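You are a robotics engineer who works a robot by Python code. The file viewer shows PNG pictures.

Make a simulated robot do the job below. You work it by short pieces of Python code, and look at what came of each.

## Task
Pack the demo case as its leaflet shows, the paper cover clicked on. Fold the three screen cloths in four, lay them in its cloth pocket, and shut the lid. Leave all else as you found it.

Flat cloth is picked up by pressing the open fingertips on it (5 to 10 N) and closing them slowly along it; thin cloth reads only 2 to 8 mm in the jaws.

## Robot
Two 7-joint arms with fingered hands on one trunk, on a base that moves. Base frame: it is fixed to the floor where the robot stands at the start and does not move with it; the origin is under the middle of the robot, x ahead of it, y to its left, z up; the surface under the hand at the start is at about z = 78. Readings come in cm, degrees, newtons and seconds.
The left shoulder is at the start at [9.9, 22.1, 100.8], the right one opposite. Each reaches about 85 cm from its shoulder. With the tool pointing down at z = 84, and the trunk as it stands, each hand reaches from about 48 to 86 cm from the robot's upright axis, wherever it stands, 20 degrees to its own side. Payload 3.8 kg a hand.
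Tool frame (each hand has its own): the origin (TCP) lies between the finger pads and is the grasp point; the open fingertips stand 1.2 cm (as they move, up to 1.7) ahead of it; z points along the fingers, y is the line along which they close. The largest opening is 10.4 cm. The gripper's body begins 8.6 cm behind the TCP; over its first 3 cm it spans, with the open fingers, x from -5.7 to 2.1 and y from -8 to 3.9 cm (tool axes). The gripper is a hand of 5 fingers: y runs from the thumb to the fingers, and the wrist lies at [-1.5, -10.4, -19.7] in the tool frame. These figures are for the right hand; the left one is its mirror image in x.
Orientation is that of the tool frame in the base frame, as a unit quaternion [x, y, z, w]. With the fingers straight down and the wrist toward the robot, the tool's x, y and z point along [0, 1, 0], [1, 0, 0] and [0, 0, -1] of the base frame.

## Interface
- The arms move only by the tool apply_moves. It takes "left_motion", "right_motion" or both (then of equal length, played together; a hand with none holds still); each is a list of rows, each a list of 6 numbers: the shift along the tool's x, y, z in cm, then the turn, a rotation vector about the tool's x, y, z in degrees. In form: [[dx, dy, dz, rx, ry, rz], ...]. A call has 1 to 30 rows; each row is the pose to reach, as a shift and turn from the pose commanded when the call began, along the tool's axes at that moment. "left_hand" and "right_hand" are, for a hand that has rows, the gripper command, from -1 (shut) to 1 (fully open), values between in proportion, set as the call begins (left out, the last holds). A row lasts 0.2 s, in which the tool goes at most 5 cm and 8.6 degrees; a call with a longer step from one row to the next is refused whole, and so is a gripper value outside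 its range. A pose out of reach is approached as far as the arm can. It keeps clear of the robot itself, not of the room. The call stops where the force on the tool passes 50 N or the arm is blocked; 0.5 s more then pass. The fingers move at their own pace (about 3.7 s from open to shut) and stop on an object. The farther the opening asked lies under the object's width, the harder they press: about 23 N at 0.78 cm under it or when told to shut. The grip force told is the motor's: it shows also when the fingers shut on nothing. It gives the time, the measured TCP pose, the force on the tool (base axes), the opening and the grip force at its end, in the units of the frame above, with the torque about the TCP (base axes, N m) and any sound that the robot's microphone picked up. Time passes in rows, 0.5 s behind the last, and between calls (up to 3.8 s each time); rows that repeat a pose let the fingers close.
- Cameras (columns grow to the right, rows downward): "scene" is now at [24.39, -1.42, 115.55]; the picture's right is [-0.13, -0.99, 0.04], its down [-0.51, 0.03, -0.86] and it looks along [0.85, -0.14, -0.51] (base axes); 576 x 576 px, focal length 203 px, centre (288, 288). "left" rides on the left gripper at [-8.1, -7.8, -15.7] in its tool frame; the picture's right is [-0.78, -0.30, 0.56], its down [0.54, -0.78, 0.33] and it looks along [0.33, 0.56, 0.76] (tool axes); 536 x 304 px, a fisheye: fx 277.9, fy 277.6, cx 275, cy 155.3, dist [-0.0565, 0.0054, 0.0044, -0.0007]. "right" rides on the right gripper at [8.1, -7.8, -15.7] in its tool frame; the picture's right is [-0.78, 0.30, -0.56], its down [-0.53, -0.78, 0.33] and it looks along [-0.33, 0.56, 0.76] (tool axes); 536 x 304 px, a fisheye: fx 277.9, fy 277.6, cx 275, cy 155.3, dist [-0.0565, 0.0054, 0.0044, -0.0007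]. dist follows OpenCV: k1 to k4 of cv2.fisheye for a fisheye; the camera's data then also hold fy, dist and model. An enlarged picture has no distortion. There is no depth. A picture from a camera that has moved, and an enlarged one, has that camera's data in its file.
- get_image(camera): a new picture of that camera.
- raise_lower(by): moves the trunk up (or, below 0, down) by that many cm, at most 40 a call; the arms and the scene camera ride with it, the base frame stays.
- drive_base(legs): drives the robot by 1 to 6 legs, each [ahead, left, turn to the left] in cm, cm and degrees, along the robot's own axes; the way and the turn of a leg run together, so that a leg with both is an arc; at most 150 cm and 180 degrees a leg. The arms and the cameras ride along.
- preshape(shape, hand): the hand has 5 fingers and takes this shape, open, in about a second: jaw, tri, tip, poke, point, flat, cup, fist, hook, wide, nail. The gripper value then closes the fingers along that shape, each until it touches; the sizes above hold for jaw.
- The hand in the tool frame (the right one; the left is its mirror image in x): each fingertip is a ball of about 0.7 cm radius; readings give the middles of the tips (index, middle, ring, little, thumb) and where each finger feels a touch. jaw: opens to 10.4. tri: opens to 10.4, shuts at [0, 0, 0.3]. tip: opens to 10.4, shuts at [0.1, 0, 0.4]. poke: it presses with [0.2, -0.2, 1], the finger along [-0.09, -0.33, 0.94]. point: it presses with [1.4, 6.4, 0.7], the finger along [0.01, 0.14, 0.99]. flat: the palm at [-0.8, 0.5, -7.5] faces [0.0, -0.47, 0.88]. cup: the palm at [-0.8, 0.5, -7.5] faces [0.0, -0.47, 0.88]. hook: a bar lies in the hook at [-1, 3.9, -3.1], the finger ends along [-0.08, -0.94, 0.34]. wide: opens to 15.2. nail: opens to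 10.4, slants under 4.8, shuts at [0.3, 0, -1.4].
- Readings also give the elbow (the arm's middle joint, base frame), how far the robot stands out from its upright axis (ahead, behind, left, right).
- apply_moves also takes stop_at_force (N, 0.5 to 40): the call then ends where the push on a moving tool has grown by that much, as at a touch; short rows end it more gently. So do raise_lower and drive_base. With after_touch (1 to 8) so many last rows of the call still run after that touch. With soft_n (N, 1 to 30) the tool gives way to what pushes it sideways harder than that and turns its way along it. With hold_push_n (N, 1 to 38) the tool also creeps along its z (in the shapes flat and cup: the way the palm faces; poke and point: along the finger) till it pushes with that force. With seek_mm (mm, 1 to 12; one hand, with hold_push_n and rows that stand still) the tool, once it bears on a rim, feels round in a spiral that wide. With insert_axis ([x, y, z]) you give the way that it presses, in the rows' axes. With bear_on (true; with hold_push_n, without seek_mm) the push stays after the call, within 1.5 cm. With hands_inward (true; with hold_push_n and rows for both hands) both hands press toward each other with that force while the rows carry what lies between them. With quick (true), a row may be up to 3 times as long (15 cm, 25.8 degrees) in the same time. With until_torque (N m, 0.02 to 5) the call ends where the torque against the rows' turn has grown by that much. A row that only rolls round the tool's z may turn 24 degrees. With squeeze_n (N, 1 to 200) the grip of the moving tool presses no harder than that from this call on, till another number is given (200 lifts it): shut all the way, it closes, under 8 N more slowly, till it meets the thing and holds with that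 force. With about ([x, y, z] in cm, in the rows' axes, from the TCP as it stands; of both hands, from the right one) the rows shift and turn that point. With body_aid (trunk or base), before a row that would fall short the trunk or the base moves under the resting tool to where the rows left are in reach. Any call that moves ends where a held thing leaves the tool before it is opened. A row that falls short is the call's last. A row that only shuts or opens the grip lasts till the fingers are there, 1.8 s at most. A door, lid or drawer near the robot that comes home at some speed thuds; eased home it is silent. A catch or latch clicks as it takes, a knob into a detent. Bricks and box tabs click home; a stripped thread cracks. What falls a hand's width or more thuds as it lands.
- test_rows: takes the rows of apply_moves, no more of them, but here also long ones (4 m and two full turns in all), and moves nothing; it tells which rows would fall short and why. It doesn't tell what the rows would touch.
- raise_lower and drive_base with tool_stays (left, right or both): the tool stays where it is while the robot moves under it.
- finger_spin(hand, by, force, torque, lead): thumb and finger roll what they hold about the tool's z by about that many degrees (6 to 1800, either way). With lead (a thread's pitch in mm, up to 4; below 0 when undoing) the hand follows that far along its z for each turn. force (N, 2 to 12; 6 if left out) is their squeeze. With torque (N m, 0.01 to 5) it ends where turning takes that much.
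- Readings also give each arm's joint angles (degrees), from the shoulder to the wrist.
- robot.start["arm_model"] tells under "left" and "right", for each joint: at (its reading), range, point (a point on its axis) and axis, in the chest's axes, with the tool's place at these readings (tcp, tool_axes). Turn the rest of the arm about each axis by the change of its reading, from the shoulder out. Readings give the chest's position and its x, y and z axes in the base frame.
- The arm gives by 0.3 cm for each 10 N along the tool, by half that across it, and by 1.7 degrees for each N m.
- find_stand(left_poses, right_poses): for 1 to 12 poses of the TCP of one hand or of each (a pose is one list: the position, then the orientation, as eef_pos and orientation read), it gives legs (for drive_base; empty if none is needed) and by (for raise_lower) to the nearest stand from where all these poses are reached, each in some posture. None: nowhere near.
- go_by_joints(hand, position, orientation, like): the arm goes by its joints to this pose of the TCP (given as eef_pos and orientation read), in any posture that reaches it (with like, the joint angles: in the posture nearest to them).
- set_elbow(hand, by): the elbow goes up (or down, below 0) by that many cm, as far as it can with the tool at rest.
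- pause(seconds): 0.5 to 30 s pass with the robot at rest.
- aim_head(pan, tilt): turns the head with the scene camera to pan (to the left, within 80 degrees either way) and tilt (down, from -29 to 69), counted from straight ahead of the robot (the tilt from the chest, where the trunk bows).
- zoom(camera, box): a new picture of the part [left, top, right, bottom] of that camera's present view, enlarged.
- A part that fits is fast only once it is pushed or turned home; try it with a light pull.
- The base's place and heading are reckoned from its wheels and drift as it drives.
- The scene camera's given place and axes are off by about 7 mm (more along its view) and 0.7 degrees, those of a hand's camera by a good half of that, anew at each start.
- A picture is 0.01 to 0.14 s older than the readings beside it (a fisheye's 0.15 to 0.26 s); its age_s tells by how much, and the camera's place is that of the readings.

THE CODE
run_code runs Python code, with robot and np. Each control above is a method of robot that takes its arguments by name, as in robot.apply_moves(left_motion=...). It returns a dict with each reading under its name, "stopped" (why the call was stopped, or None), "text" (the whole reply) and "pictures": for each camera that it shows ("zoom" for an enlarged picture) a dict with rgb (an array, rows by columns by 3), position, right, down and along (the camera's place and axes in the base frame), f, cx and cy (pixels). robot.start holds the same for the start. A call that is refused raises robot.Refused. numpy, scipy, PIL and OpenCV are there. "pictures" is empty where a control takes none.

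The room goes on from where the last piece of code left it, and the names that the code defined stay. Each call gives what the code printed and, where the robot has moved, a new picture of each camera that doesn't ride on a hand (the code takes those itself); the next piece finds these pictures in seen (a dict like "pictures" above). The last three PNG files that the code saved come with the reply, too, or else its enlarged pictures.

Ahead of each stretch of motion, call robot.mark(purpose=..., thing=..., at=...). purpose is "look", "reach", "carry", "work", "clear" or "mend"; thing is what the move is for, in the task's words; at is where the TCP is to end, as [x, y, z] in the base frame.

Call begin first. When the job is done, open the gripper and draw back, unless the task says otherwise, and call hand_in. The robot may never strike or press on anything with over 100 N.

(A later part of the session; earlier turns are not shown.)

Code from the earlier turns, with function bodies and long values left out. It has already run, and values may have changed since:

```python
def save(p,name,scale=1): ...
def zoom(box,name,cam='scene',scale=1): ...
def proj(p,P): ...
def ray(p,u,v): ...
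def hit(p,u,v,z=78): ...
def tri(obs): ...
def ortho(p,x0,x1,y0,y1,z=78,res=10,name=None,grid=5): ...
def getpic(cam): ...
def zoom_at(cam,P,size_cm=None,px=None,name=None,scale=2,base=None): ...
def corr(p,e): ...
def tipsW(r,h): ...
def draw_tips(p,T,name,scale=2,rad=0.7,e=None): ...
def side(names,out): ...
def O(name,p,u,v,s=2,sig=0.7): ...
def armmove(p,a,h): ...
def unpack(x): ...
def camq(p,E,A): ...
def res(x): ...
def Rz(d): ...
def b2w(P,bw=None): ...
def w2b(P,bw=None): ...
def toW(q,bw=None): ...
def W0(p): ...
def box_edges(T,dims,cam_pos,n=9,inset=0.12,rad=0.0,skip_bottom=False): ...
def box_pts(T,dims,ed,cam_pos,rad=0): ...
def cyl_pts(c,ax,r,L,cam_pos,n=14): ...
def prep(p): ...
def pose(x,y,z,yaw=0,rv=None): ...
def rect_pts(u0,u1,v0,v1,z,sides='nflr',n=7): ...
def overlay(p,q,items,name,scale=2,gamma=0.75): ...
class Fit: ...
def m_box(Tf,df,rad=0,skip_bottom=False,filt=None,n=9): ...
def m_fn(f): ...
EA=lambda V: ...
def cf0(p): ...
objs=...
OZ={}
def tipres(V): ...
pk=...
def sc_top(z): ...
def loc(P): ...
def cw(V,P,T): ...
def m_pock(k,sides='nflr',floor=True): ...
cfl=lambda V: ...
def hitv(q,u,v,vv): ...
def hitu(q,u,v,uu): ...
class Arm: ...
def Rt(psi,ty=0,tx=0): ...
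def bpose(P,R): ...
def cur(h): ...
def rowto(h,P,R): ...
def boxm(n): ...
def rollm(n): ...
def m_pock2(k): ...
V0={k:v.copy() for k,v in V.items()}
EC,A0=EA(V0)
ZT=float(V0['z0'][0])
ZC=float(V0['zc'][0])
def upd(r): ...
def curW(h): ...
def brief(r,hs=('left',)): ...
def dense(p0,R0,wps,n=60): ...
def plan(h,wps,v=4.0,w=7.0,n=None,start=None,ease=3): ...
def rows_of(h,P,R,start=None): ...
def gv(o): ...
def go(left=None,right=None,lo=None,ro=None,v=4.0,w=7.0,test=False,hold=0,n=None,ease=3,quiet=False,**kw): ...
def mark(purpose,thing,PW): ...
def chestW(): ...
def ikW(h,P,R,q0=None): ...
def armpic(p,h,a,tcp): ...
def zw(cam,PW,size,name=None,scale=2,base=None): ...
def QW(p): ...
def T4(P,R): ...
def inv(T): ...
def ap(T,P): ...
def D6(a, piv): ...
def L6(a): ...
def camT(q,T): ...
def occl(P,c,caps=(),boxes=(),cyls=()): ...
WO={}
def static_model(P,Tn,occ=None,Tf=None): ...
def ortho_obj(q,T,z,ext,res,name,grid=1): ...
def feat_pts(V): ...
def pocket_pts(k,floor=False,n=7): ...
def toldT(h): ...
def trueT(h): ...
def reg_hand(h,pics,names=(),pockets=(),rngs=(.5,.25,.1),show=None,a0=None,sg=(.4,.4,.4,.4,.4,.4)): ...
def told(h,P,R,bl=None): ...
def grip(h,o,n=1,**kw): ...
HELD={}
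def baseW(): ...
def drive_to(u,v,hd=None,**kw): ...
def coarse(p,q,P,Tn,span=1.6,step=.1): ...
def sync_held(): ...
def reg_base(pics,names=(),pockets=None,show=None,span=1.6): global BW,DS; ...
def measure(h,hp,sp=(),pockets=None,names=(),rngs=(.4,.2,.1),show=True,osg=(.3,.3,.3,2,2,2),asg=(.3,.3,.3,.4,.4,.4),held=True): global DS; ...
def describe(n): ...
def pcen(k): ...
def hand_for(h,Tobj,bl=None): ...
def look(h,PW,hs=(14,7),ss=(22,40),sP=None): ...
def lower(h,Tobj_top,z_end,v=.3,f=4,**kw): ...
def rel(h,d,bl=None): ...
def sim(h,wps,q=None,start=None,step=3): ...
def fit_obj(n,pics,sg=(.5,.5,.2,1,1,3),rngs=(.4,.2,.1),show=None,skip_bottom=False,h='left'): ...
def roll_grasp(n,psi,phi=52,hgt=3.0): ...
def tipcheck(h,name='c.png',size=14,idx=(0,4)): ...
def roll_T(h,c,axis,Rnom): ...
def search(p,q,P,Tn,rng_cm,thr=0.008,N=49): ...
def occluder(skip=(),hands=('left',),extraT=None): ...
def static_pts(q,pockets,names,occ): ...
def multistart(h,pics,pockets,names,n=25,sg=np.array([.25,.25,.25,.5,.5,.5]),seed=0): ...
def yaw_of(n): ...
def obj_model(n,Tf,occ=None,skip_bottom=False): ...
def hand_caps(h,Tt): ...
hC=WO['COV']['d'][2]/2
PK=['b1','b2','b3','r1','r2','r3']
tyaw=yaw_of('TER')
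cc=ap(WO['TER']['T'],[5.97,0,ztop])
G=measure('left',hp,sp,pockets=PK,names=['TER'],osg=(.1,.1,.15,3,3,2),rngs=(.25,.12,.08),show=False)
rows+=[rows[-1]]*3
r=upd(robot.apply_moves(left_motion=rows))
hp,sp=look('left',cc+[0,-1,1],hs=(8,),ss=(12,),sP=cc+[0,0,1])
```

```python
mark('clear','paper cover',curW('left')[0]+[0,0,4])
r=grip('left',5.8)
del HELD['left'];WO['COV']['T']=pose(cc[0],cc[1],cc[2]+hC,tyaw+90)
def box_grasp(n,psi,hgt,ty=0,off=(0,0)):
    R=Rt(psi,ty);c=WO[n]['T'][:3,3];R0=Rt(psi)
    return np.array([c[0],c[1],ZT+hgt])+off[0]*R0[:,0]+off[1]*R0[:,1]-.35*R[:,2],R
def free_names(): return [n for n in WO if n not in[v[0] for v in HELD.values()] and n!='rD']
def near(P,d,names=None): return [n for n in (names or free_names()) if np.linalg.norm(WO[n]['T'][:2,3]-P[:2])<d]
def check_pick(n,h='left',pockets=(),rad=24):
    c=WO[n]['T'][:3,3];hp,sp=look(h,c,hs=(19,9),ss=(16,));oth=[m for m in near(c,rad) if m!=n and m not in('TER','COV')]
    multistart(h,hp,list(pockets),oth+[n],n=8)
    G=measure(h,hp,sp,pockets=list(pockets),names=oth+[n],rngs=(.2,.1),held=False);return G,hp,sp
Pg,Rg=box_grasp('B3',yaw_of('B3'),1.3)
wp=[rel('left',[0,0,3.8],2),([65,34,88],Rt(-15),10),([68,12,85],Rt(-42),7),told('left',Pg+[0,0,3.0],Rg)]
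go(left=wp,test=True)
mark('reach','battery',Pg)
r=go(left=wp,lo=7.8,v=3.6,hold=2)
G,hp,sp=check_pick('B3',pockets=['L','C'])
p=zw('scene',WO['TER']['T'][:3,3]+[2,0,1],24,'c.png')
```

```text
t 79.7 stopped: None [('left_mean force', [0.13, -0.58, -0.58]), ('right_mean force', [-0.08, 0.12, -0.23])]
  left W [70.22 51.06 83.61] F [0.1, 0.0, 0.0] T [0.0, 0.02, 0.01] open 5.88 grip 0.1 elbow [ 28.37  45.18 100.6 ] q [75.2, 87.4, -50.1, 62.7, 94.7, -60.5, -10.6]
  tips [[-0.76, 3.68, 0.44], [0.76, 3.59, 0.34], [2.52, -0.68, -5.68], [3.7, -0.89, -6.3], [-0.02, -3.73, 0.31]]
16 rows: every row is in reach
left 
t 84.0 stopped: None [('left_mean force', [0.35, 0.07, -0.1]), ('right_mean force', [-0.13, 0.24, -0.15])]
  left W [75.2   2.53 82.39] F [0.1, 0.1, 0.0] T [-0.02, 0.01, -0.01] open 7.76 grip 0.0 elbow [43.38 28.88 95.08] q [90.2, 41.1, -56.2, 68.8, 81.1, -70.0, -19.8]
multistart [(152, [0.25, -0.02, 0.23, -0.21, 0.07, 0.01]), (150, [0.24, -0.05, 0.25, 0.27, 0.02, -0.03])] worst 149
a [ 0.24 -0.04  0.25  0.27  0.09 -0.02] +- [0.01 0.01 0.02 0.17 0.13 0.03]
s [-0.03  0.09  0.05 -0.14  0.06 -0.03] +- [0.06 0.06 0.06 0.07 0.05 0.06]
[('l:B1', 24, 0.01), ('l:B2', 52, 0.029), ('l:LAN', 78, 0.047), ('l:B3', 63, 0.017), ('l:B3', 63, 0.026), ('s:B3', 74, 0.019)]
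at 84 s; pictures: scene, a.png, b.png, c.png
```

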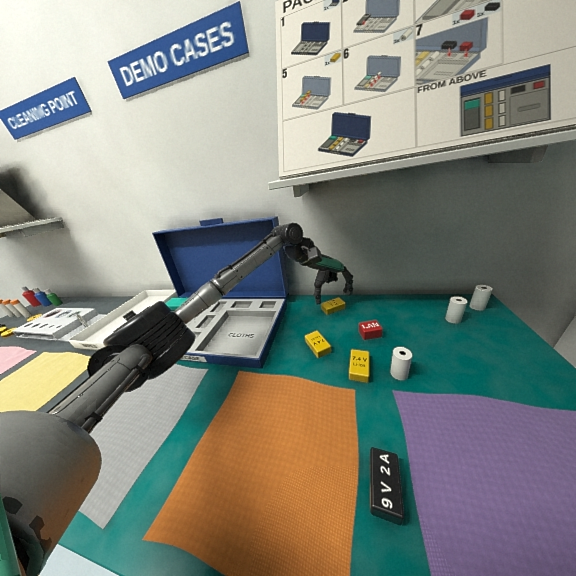

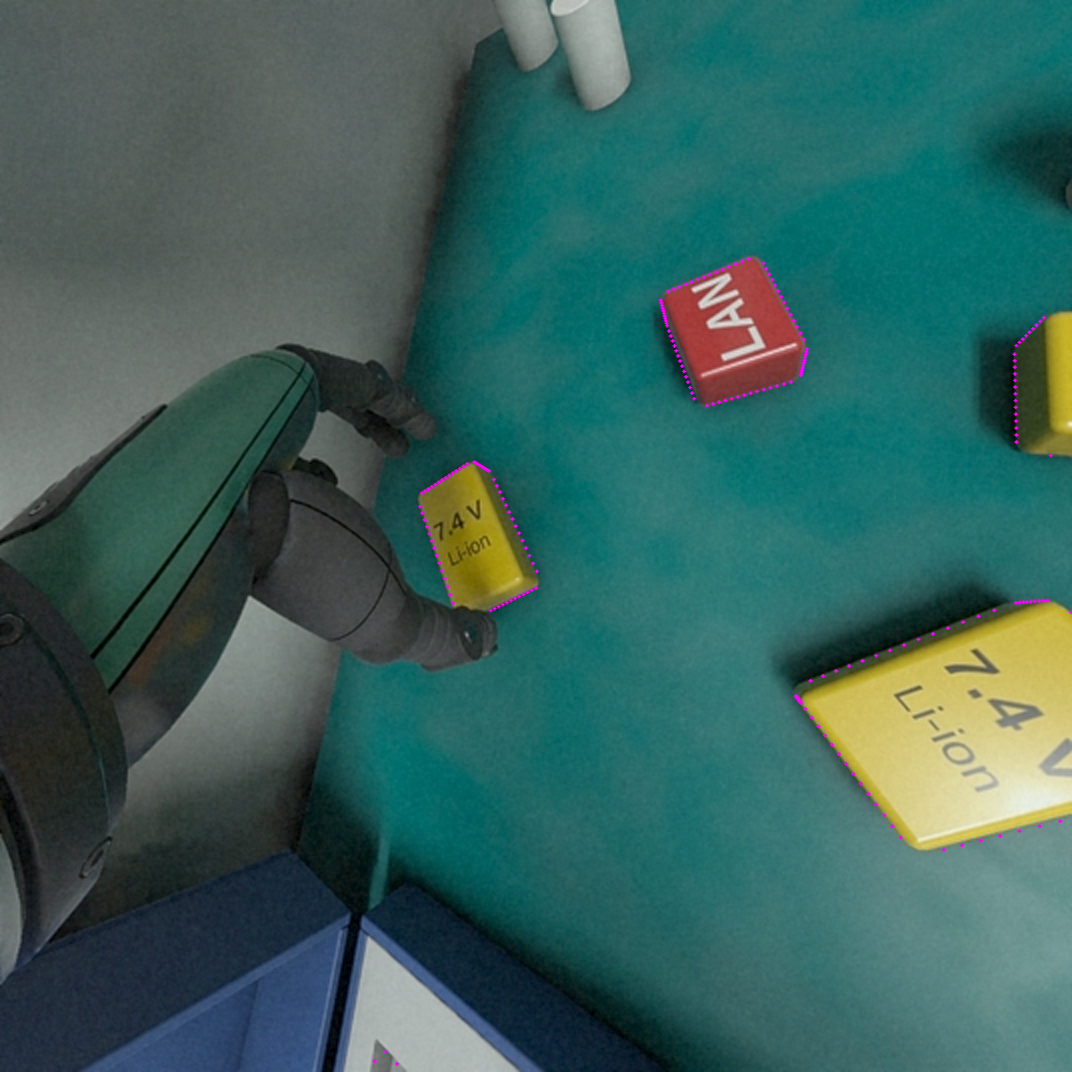

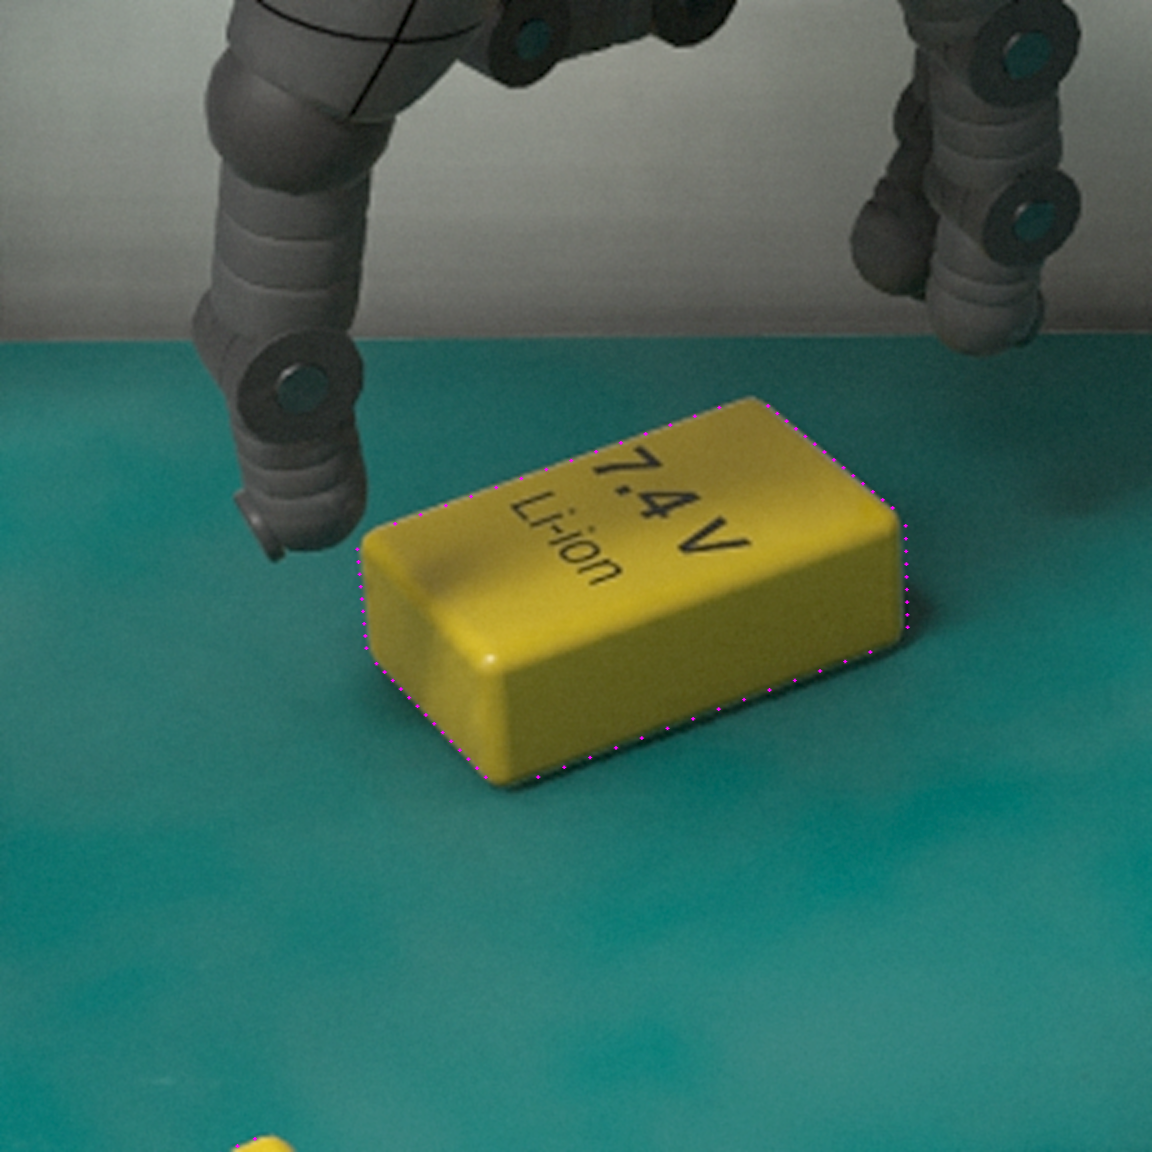

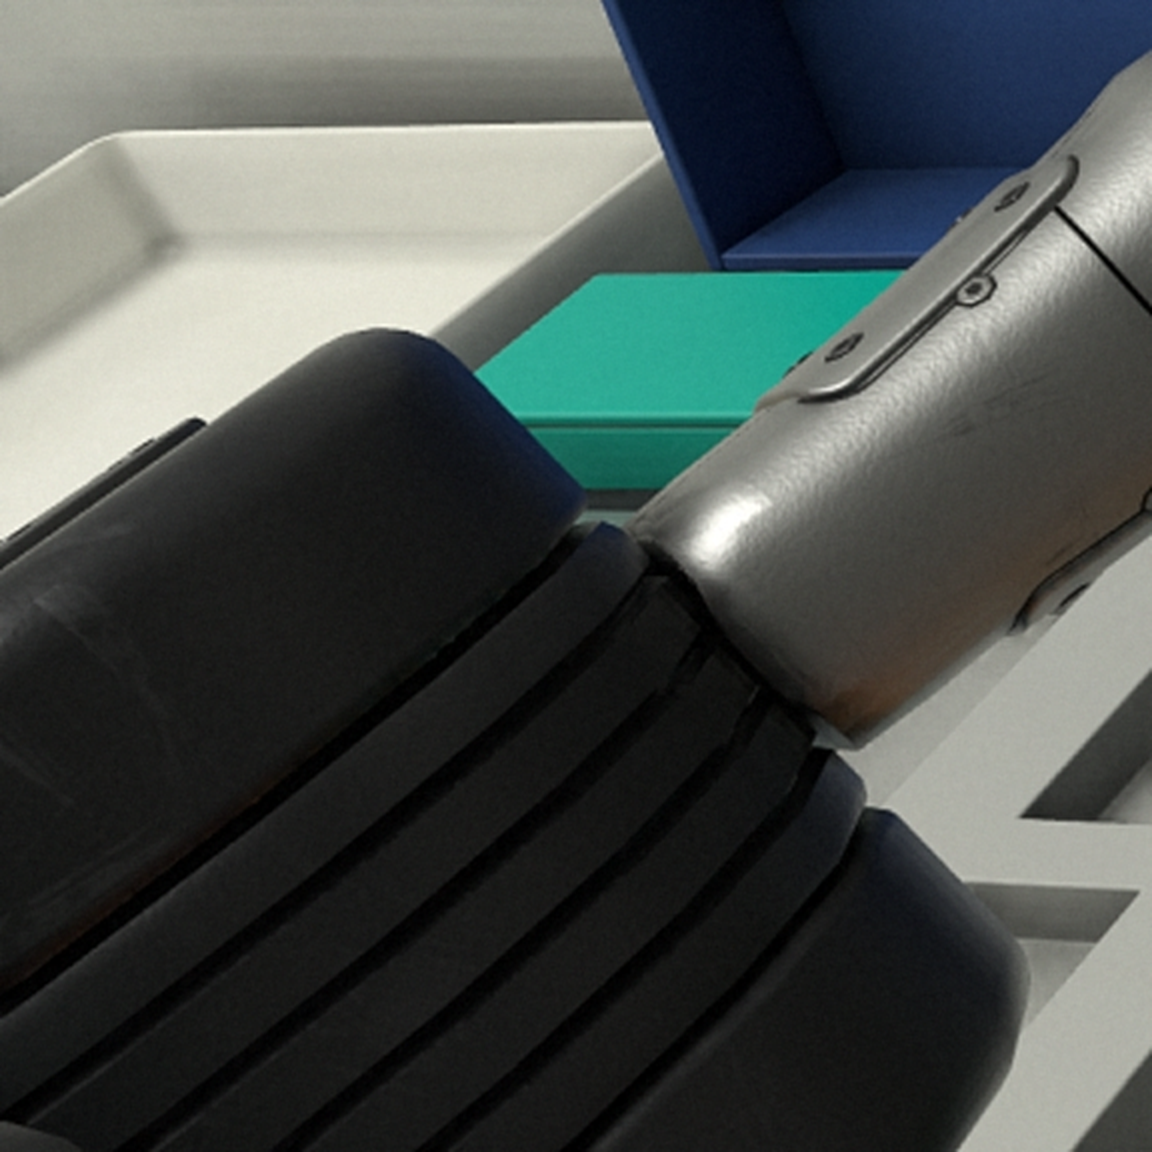

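```python
G=Fit()
for dn in('dB','dL','dP'): G.par(dn,V0[dn],.2)
G.par('rad',[.25,.25,.25],.1)
for n,i in(('B1',0),('B2',0),('B3',0),('LAN',1),('PSU',2)):
    dn=objs[n][1];G.par(n,V0[n],[.3,.3,1])
    def mf(V,c,n=n,dn=dn,i=i):
        Tf=lambda V:pose(V[n][0],V[n][1],ZT+V[dn][2]/2,V[n][2]);ed=[e for e in box_edges(Tf(V),V[dn],c,n=12,inset=.12) if not e[2]]
        return lambda V,c:box_pts(Tf(V),V[dn],ed,c,V['rad'][i])
    for cam in('scene','left','right'):
        p=OZ[n,cam];q=toW(camq(p,EA(V0)[0],A0),np.array([0,0,15.8]));G.add(p,lambda V,q=q:q,mf,n)
Vb=G.run(rngs=(.15,.08))
for n,i in(('B1',0),('B2',0),('B3',0),('LAN',1),('PSU',2)):
    WO[n]['d']=Vb[objs[n][1]].copy();WO[n]['rad']=max(.11,float(Vb['rad'][i]));WO[n]['T']=pose(Vb[n][0],Vb[n][1],ZT+WO[n]['d'][2]/2,Vb[n][2])
def pick(n,Pg,Rg,width,sq=12,h='left'):
    r=go(**{h:[told(h,Pg,Rg)]},v=1.2,stop_at_force=4)
    if r['stopped']: raise Exception('stopped on the way down')
    r=grip(h,width-1.2,squeeze_n=sq)
    HELD[h]=(n,inv(trueT(h))@WO[n]['T']);return r
def inhand(n,h='left'):
    c=WO[n]['T'][:3,3];hp,sp=look(h,c,hs=(9,),ss=(14,));cyl=WO[n]['kind']=='cyl'
    return measure(h,hp,sp,pockets=[],asg=.05,osg=(.05,.3,.3,.01,2,2) if cyl else (.3,.3,.05,.7,.7,2),show=False,rngs=(.35,.15,.1))
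def box_T(k,n,z_bottom,yaw):
    c=pcen(k);return pose(c[0],c[1],z_bottom+WO[n]['d'][2]/2,yaw)
def check_place(k,h='left',pockets=None,names=('TER','COV'),osg=(.12,.12,.12,1.5,1.5,1.5)):
    c=pcen(k);pockets=[x for x in pk if x!='T' and x not in FULL] if pockets is None else pockets;names=list(names)+list(FULL.values())
    hp,sp=look(h,c+[0,0,1],hs=(20,9),ss=(13,34))
    if WO[HELD[h][0]]['kind']=='cyl': osg=(.12,.12,.12,.01,2,2)
    multistart(h,hp,pockets,names,n=8)
    G=measure(h,hp,sp,pockets=pockets,names=names,osg=osg,rngs=(.25,.12,.08),show=False);G.show(hp[1],'a.png');G.show(sp[0],'b.png');print('pocket',c);return G
FULL={}
Pg,Rg=box_grasp('B3',yaw_of('B3'),1.3)
pick('B3',Pg,Rg,6.2);inhand('B3')
Th=box_T('b3','B3',ZC+.55,0);Tu=Th.copy();Tu[:3,3]+=[-1.5,-3,3]
wp=[rel('left',[0,0,3.6],2),([67,12,85],Rt(-42),7),([66,30,86.5],Rt(-12),8),hand_for('left',Tu,2.5),hand_for('left',Th)]
mark('carry','battery',wp[-1][0])
r=go(left=wp,v=3.4,hold=2)
G=check_place('b3')
```

```text
dB [6.2  3.6  2.16] +- [0.01 0.01 0.01]
dL [4.41 3.41 2.77] +- [0.01 0.03 0.02]
dP [6.21 3.42 2.74] +- [0.02 0.02 0.02]
rad [0.26 0.28 0.34] +- [0.02 0.03 0.03]
B1 [54.92 -3.47 -5.26] +- [0.01 0.   0.12]
B2 [60.04  5.57 36.65] +- [0.01 0.01 0.14]
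B3 [ 75.28   2.72 -56.51] +- [0.01 0.01 0.21]
LAN [ 65.22  -6.47 -72.32] +- [0.01 0.   0.22]
PSU [36.95 -5.51 -4.85] +- [0.   0.   0.15]
t 85.7 stopped: None []
  left W [75.03  2.7  79.48] F [0.1, 0.1, 0.0] T [-0.02, 0.02, 0.0] open 7.76 grip 0.1 elbow [42.82 29.42 93.71] q [86.2, 42.2, -55.7, 70.2, 81.1, -66.2, -21.4]
t 87.0 stopped: None [('left_mean force', [0.01, 0.16, 0.06]), ('left_touch', [[-0.93, 3.08, 0.38], [0.86, 3.17, 0.3], None, None, [0.0, -3.11, 0.26]]), ('right_mean force', [-0.13, 0.21, -0.13])]
  left W [75.04  2.72 79.46] F [0.0, -0.2, 0.0] T [0.01, 0.03, 0.02] open 5.72 grip 12.4 elbow [42.82 29.42 93.71] q [86.2, 42.2, -55.7, 70.1, 81.1, -66.3, -21.3]
  tips [[-0.91, 3.55, 0.43], [0.83, 3.64, 0.32], [2.44, -0.66, -6.09], [3.68, -0.84, -6.76], [-0.01, -3.62, 0.26]]
a [ 0.22 -0.03  0.25  0.27  0.08 -0.02] +- [0.05 0.05 0.05 0.05 0.05 0.05]
s [ 0.03  0.06  0.04 -0.16  0.05 -0.06] +- [0.07 0.06 0.07 0.07 0.06 0.07]
o [ 0.09 -0.01 -0.06  0.48 -0.07  0.39] +- [0.02 0.02 0.04 0.47 0.37 0.32]
[('l:B3', 40, 0.009), ('s:B3', 49, 0.009)]
in hand [0.01 0.05 0.62]
B3 at [75.3   2.65 79.09] yaw -56.13 pitch 0.08 roll 0.48
t 91.0 stopped: None [('left_mean force', [0.22, 0.11, -0.92]), ('left_touch', [[-0.96, 3.15, 0.4], [0.94, 3.05, 0.45], None, None, [0.0, -3.14, 0.32]]), ('right_mean force', [0.02, 0.3, -0.03])]
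  left W [71.75 45.26 83.07] F [0.1, 0.0, -0.8] T [0.0, 0.01, 0.01] open 5.72 grip 11.3 elbow [ 28.48  45.17 100.3 ] q [71.5, 87.0, -47.8, 73.9, 86.2, -57.6, 1.7]
multistart [(248, [0.09, 0.2, 0.18, -0.33, -0.21, 0.14]), (248, [0.09, 0.2, 0.18, -0.33, -0.21, 0.13])] worst 81
a [ 0.08  0.2   0.2  -0.28 -0.35  0.14] +- [0.01 0.01 0.02 0.06 0.1  0.02]
s [ 0.03  0.18  0.06 -0.15  0.01 -0.04] +- [0.04 0.04 0.05 0.03 0.03 0.03]
o [-0.02  0.02 -0.07  0.05  0.54  0.36] +- [0.02 0.01 0.02 0.38 0.24 0.24]
[('l:b1', 19, 0.023), ('l:b2', 25, 0.017), ('l:b3', 12, 0.012), ('l:r1', 21, 0.011), ('l:r2', 28, 0.008), ('l:r3', 28, 0.021), ('l:P', 28, 0.006), ('l:L', 25, 0.012), ('l:C', 20, 0.027), ('l:TER', 80, 0.028), ('l:B3', 39, 0.027), ('l:b2', 13, 0.02), ('l:b3', 12, 0.018), ('l:r2', 6, 0.023), ('l:r3', 24, 0.014), ('l:TER', 7, 0.034), ('l:B3', 39, 0.012), ('s:b2', 14, 0.014), ('s:b3', 17, 0.019), ('s:r2', 15, 0.004), ('s:r3', 14, 0.005), ('s:B3', 47, 0.011), ('s:b1', 28, 0.012), ('s:b2', 28, 0.019), ('s:b3', 17, 0.018), ('s:r1', 28, 0.005), ('s:r2', 28, 0.005), ('s:r3', 28, 0.009), ('s:P', 18, 0.006), ('s:C', 17, 0.019), ('s:TER', 50, 0.012), ('s:COV', 31, 0.051), ('s:B3', 47, 0.013)]
in hand [0.03 0.03 0.69]
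B3 at [71.87 45.48 82.57] yaw 0.21 pitch -0.22 roll -0.24
pocket [71.78 45.2  80.99]
at 91 s; pictures: scene, a.png, b.png
```

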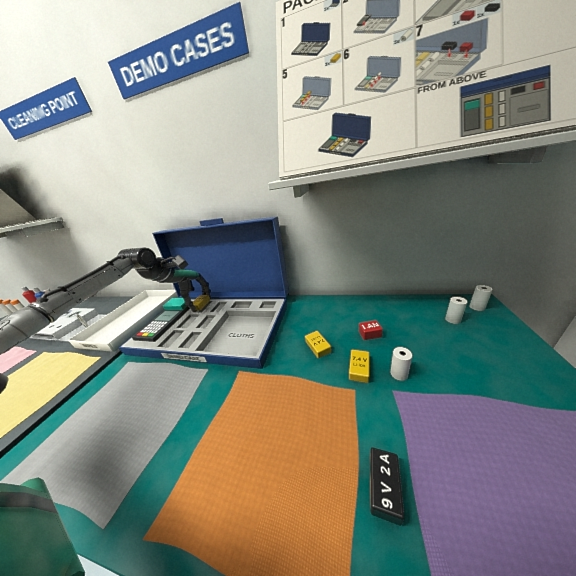

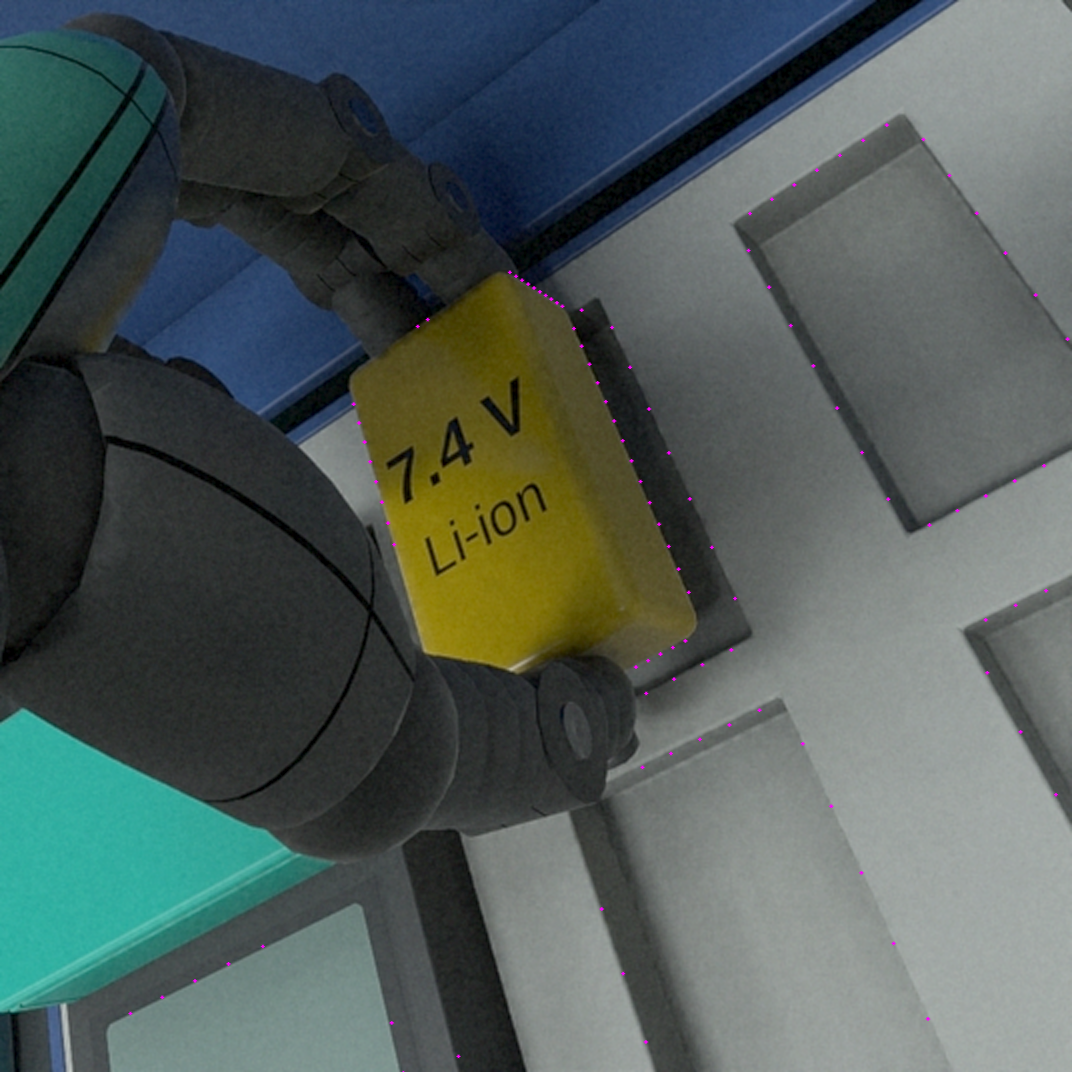

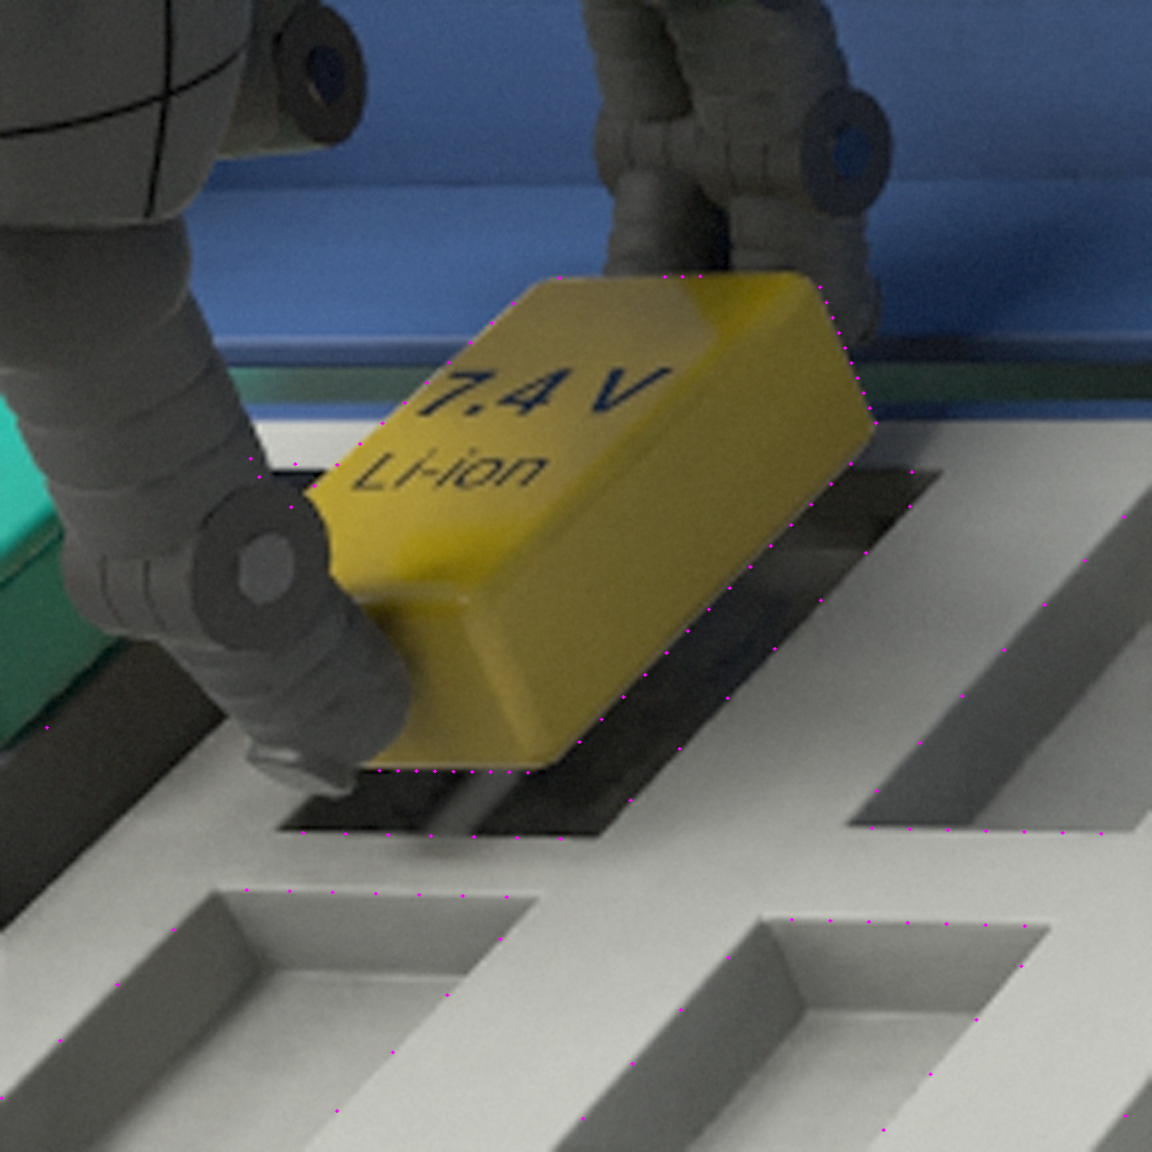

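```python
def refit_terminal():
    Sb=getpic('scene');ps=[zw('scene',WO['TER']['T'][:3,3]+[-2,0,1],22,base=Sb),zw('left',WO['TER']['T'][:3,3]+[-2,0,1],14)]
    T0=WO['TER']['T'].copy();fit_obj('TER',ps,sg=(.1,.1,.03,.2,.2,.5),rngs=(.15,.08));D=WO['TER']['T']@inv(T0);WO['COV']['T']=D@WO['COV']['T'];WO['rD']['T']=D@WO['rD']['T']
refit_terminal()
G=check_place('b3')
def insert_box(k,n,yaw,depth,h='left'):
    return lower(h,box_T(k,n,ZC+.25,yaw),ZC-depth+WO[n]['d'][2]/2,v=.25,f=3,hold=1)
r=insert_box('b3','B3',0,.5);sync_held();describe('B3')
hp,sp=look('left',pcen('b3')+[0,0,.5],hs=(8,),ss=(12,));save(hp[0],'a.png',2);save(sp[0],'b.png',2)
```

```text
TER at [64.37 53.3  80.69] yaw 0.13 pitch -0.01 roll -0.19
[('TER', 90, 96, 0.005), ('TER', 38, 80, 0.009)]
multistart [(276, [0.09, 0.2, 0.19, -0.31, -0.18, 0.14]), (276, [0.09, 0.2, 0.19, -0.31, -0.18, 0.14])] worst 62
a [ 0.08  0.2   0.2  -0.26 -0.29  0.14] +- [0.01 0.01 0.02 0.06 0.1  0.02]
s [ 0.02  0.17  0.1  -0.17  0.02 -0.03] +- [0.04 0.04 0.05 0.03 0.03 0.03]
o [ 0.    0.   -0.01  0.   -0.09 -0.03] +- [0.02 0.01 0.02 0.38 0.23 0.24]
[('l:b1', 19, 0.018), ('l:b2', 25, 0.012), ('l:b3', 12, 0.012), ('l:r1', 21, 0.013), ('l:r2', 28, 0.006), ('l:r3', 28, 0.022), ('l:P', 28, 0.007), ('l:L', 25, 0.014), ('l:C', 20, 0.021), ('l:TER', 80, 0.014), ('l:B3', 39, 0.026), ('l:b2', 13, 0.015), ('l:b3', 12, 0.015), ('l:r2', 6, 0.025), ('l:r3', 24, 0.018), ('l:TER', 7, 0.01), ('l:B3', 39, 0.01), ('s:b2', 14, 0.013), ('s:b3', 15, 0.017), ('s:r2', 15, 0.006), ('s:r3', 14, 0.002), ('s:B3', 48, 0.01), ('s:b1', 28, 0.009), ('s:b2', 28, 0.017), ('s:b3', 15, 0.012), ('s:r1', 28, 0.006), ('s:r2', 28, 0.004), ('s:r3', 28, 0.008), ('s:P', 18, 0.009), ('s:C', 17, 0.023), ('s:TER', 49, 0.006), ('s:COV', 30, 0.057), ('s:B3', 48, 0.014)]
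in hand [0.04 0.03 0.7 ]
B3 at [71.87 45.48 82.57] yaw 0.18 pitch -0.19 roll -0.22
pocket [71.78 45.2  80.99]
t 92.6 stopped: None [('left_touch', [[-0.86, 3.0, 0.35], [0.88, 3.08, 0.4], None, None, [0.03, -3.16, 0.3]])]
  left W [71.74 44.98 82.07] F [0.1, 0.1, -0.9] T [-0.02, 0.02, 0.0] open 5.68 grip 12.2 elbow [ 28.37  45.23 100.3 ] q [70.3, 87.3, -48.5, 74.7, 86.5, -55.9, 2.5]
B3 at [71.86 45.21 81.57] yaw 0.18 pitch -0.19 roll -0.22
at 93 s; pictures: scene, a.png, b.png
```

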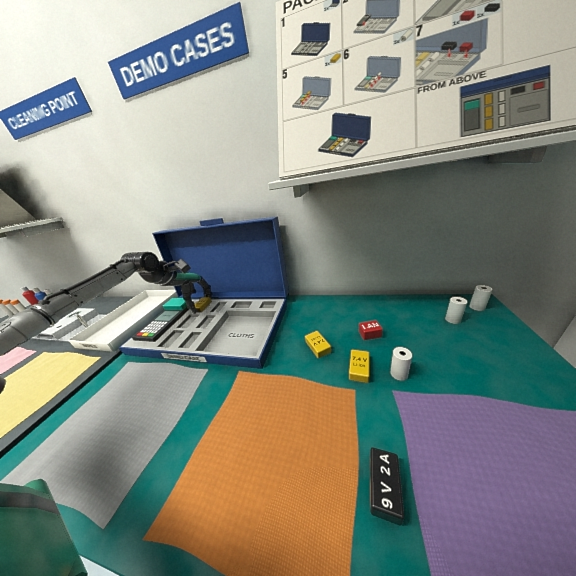

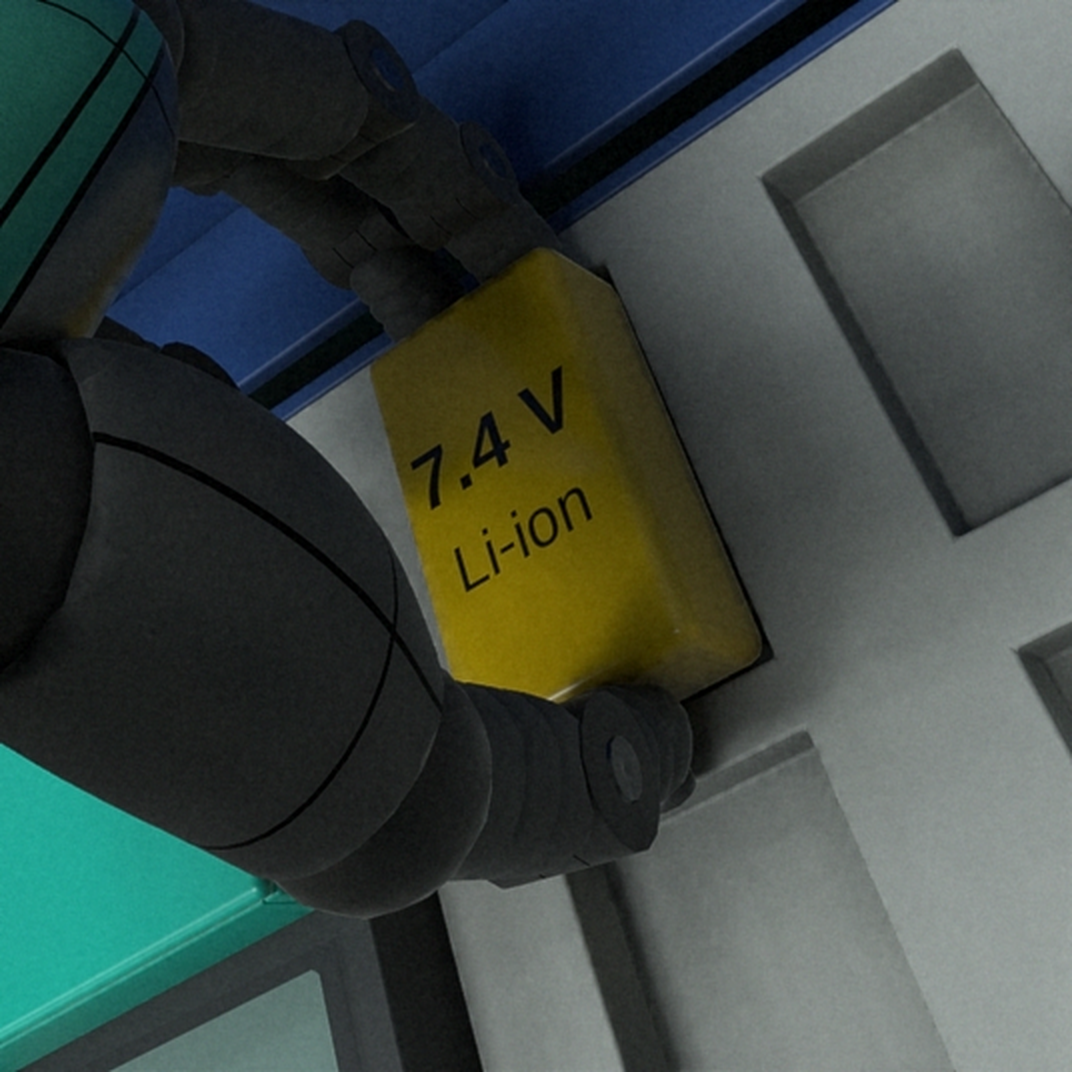

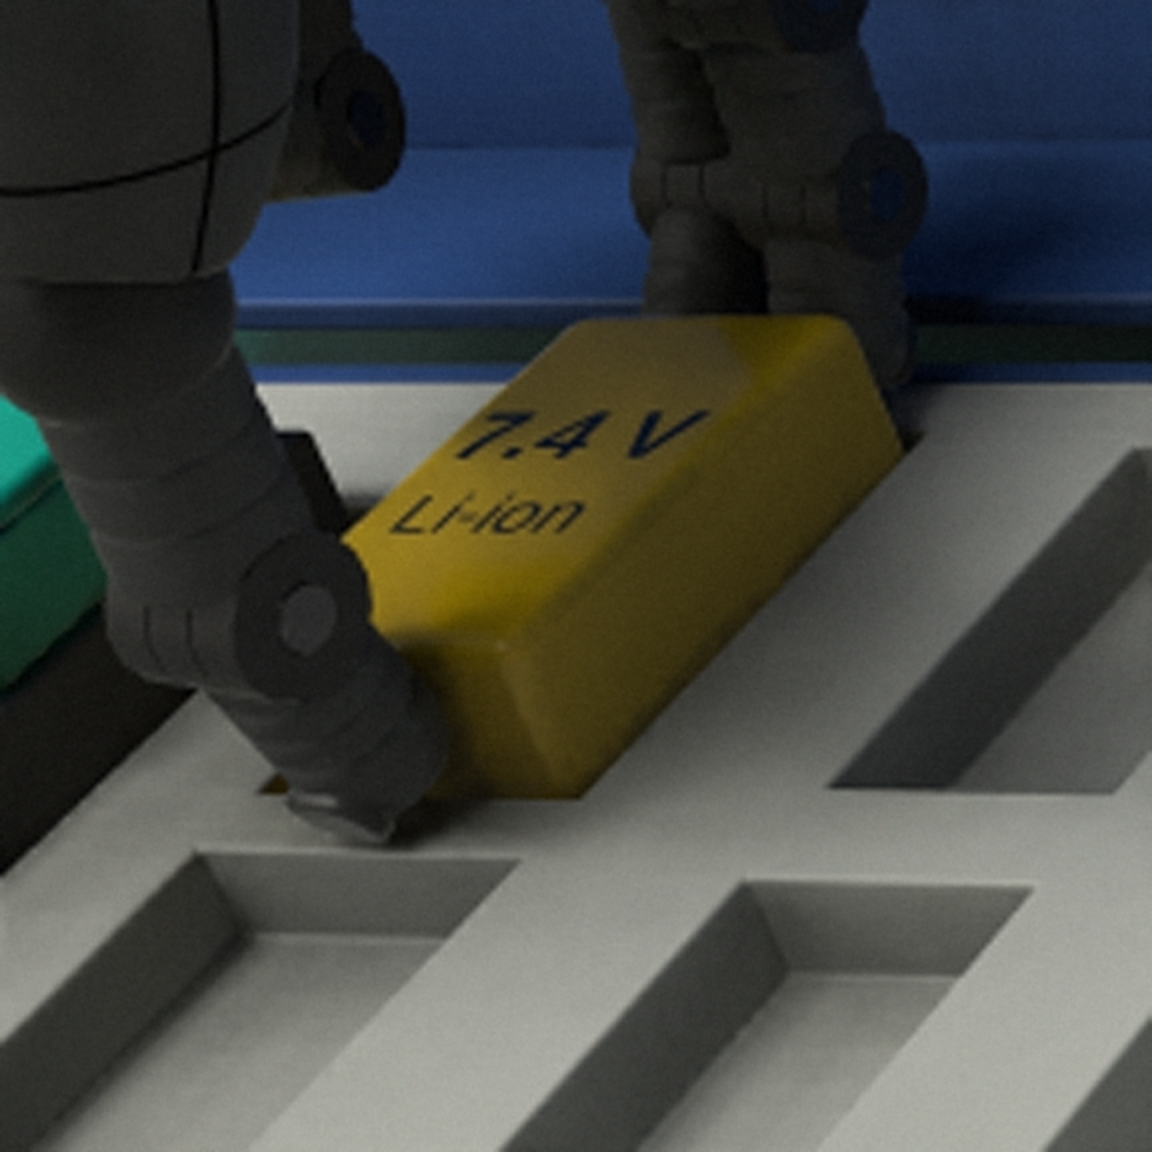

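```python
def release(k,n,o,yaw,h='left',thing='battery'):
    mark('clear',thing,curW(h)[0]+[0,0,4])
    r=grip(h,o);del HELD[h];FULL[k]=n
    if WO[n]['kind']=='box': WO[n]['T']=box_T(k,n,ZC-float(V0['d_'+k][0]),yaw)
    else: c=pcen(k);WO[n]['T']=pose(c[0],c[1],ZC-float(V0['d_'+k][0])+1.5,yaw)
def free_names(): return [n for n in WO if n not in[v[0] for v in HELD.values()] and n!='rD' and n not in FULL.values()]
release('b3','B3',7.2,0)
Pg,Rg=box_grasp('B2',yaw_of('B2')-90,1.42,ty=12)
wp=[rel('left',[0,0,4],2),([63,24,86],Rt(-28,6),10),told('left',Pg+[0,0,3.0],Rg)]
go(left=wp,test=True)
mark('reach','battery',Pg)
r=go(left=wp,lo=5.2,v=3.6,hold=2)
G,hp,sp=check_pick('B2')
p=zw('scene',[68,49,82],18,'c.png')
```

```text
t 94.1 stopped: None [('left_mean force', [0.11, 0.08, -0.41]), ('right_mean force', [-0.01, 0.32, -0.05])]
  left W [71.74 44.97 82.12] F [0.1, 0.1, 0.0] T [-0.02, 0.01, 0.0] open 7.3 grip 0.1 elbow [ 28.37  45.23 100.3 ] q [70.3, 87.3, -48.5, 74.8, 86.5, -55.9, 2.5]
  tips [[-0.92, 4.23, 0.33], [0.94, 4.35, 0.38], [2.54, -0.86, -5.65], [3.75, -0.85, -6.26], [0.08, -4.33, 0.36]]
14 rows: every row is in reach
left 
t 97.7 stopped: None [('left_mean force', [0.12, 0.08, -0.14]), ('right_mean force', [-0.09, 0.03, -0.15])]
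  left W [59.69  5.37 82.52] F [0.1, 0.4, -0.1] T [-0.06, 0.02, -0.01] open 5.12 grip 0.0 elbow [35.4  40.3  96.12] q [79.2, 68.4, -55.9, 122.0, 66.5, -67.0, 9.7]
multistart [(255, [0.22, 0.1, 0.27, -0.18, -0.39, 0.12]), (254, [0.22, 0.1, 0.27, -0.18, -0.39, 0.12])] worst 53
a [ 0.22  0.11  0.28 -0.22 -0.45  0.12] +- [0.01 0.01 0.02 0.1  0.11 0.06]
s [-0.    0.15  0.07 -0.19  0.05 -0.05] +- [0.06 0.05 0.07 0.07 0.06 0.07]
[('l:B1', 76, 0.013), ('l:LAN', 80, 0.026), ('l:rA', 39, 0.008), ('l:B2', 60, 0.017), ('l:B1', 21, 0.002), ('l:B2', 60, 0.005), ('s:B2', 48, 0.002)]
at 98 s; pictures: scene, a.png, b.png, c.png
```

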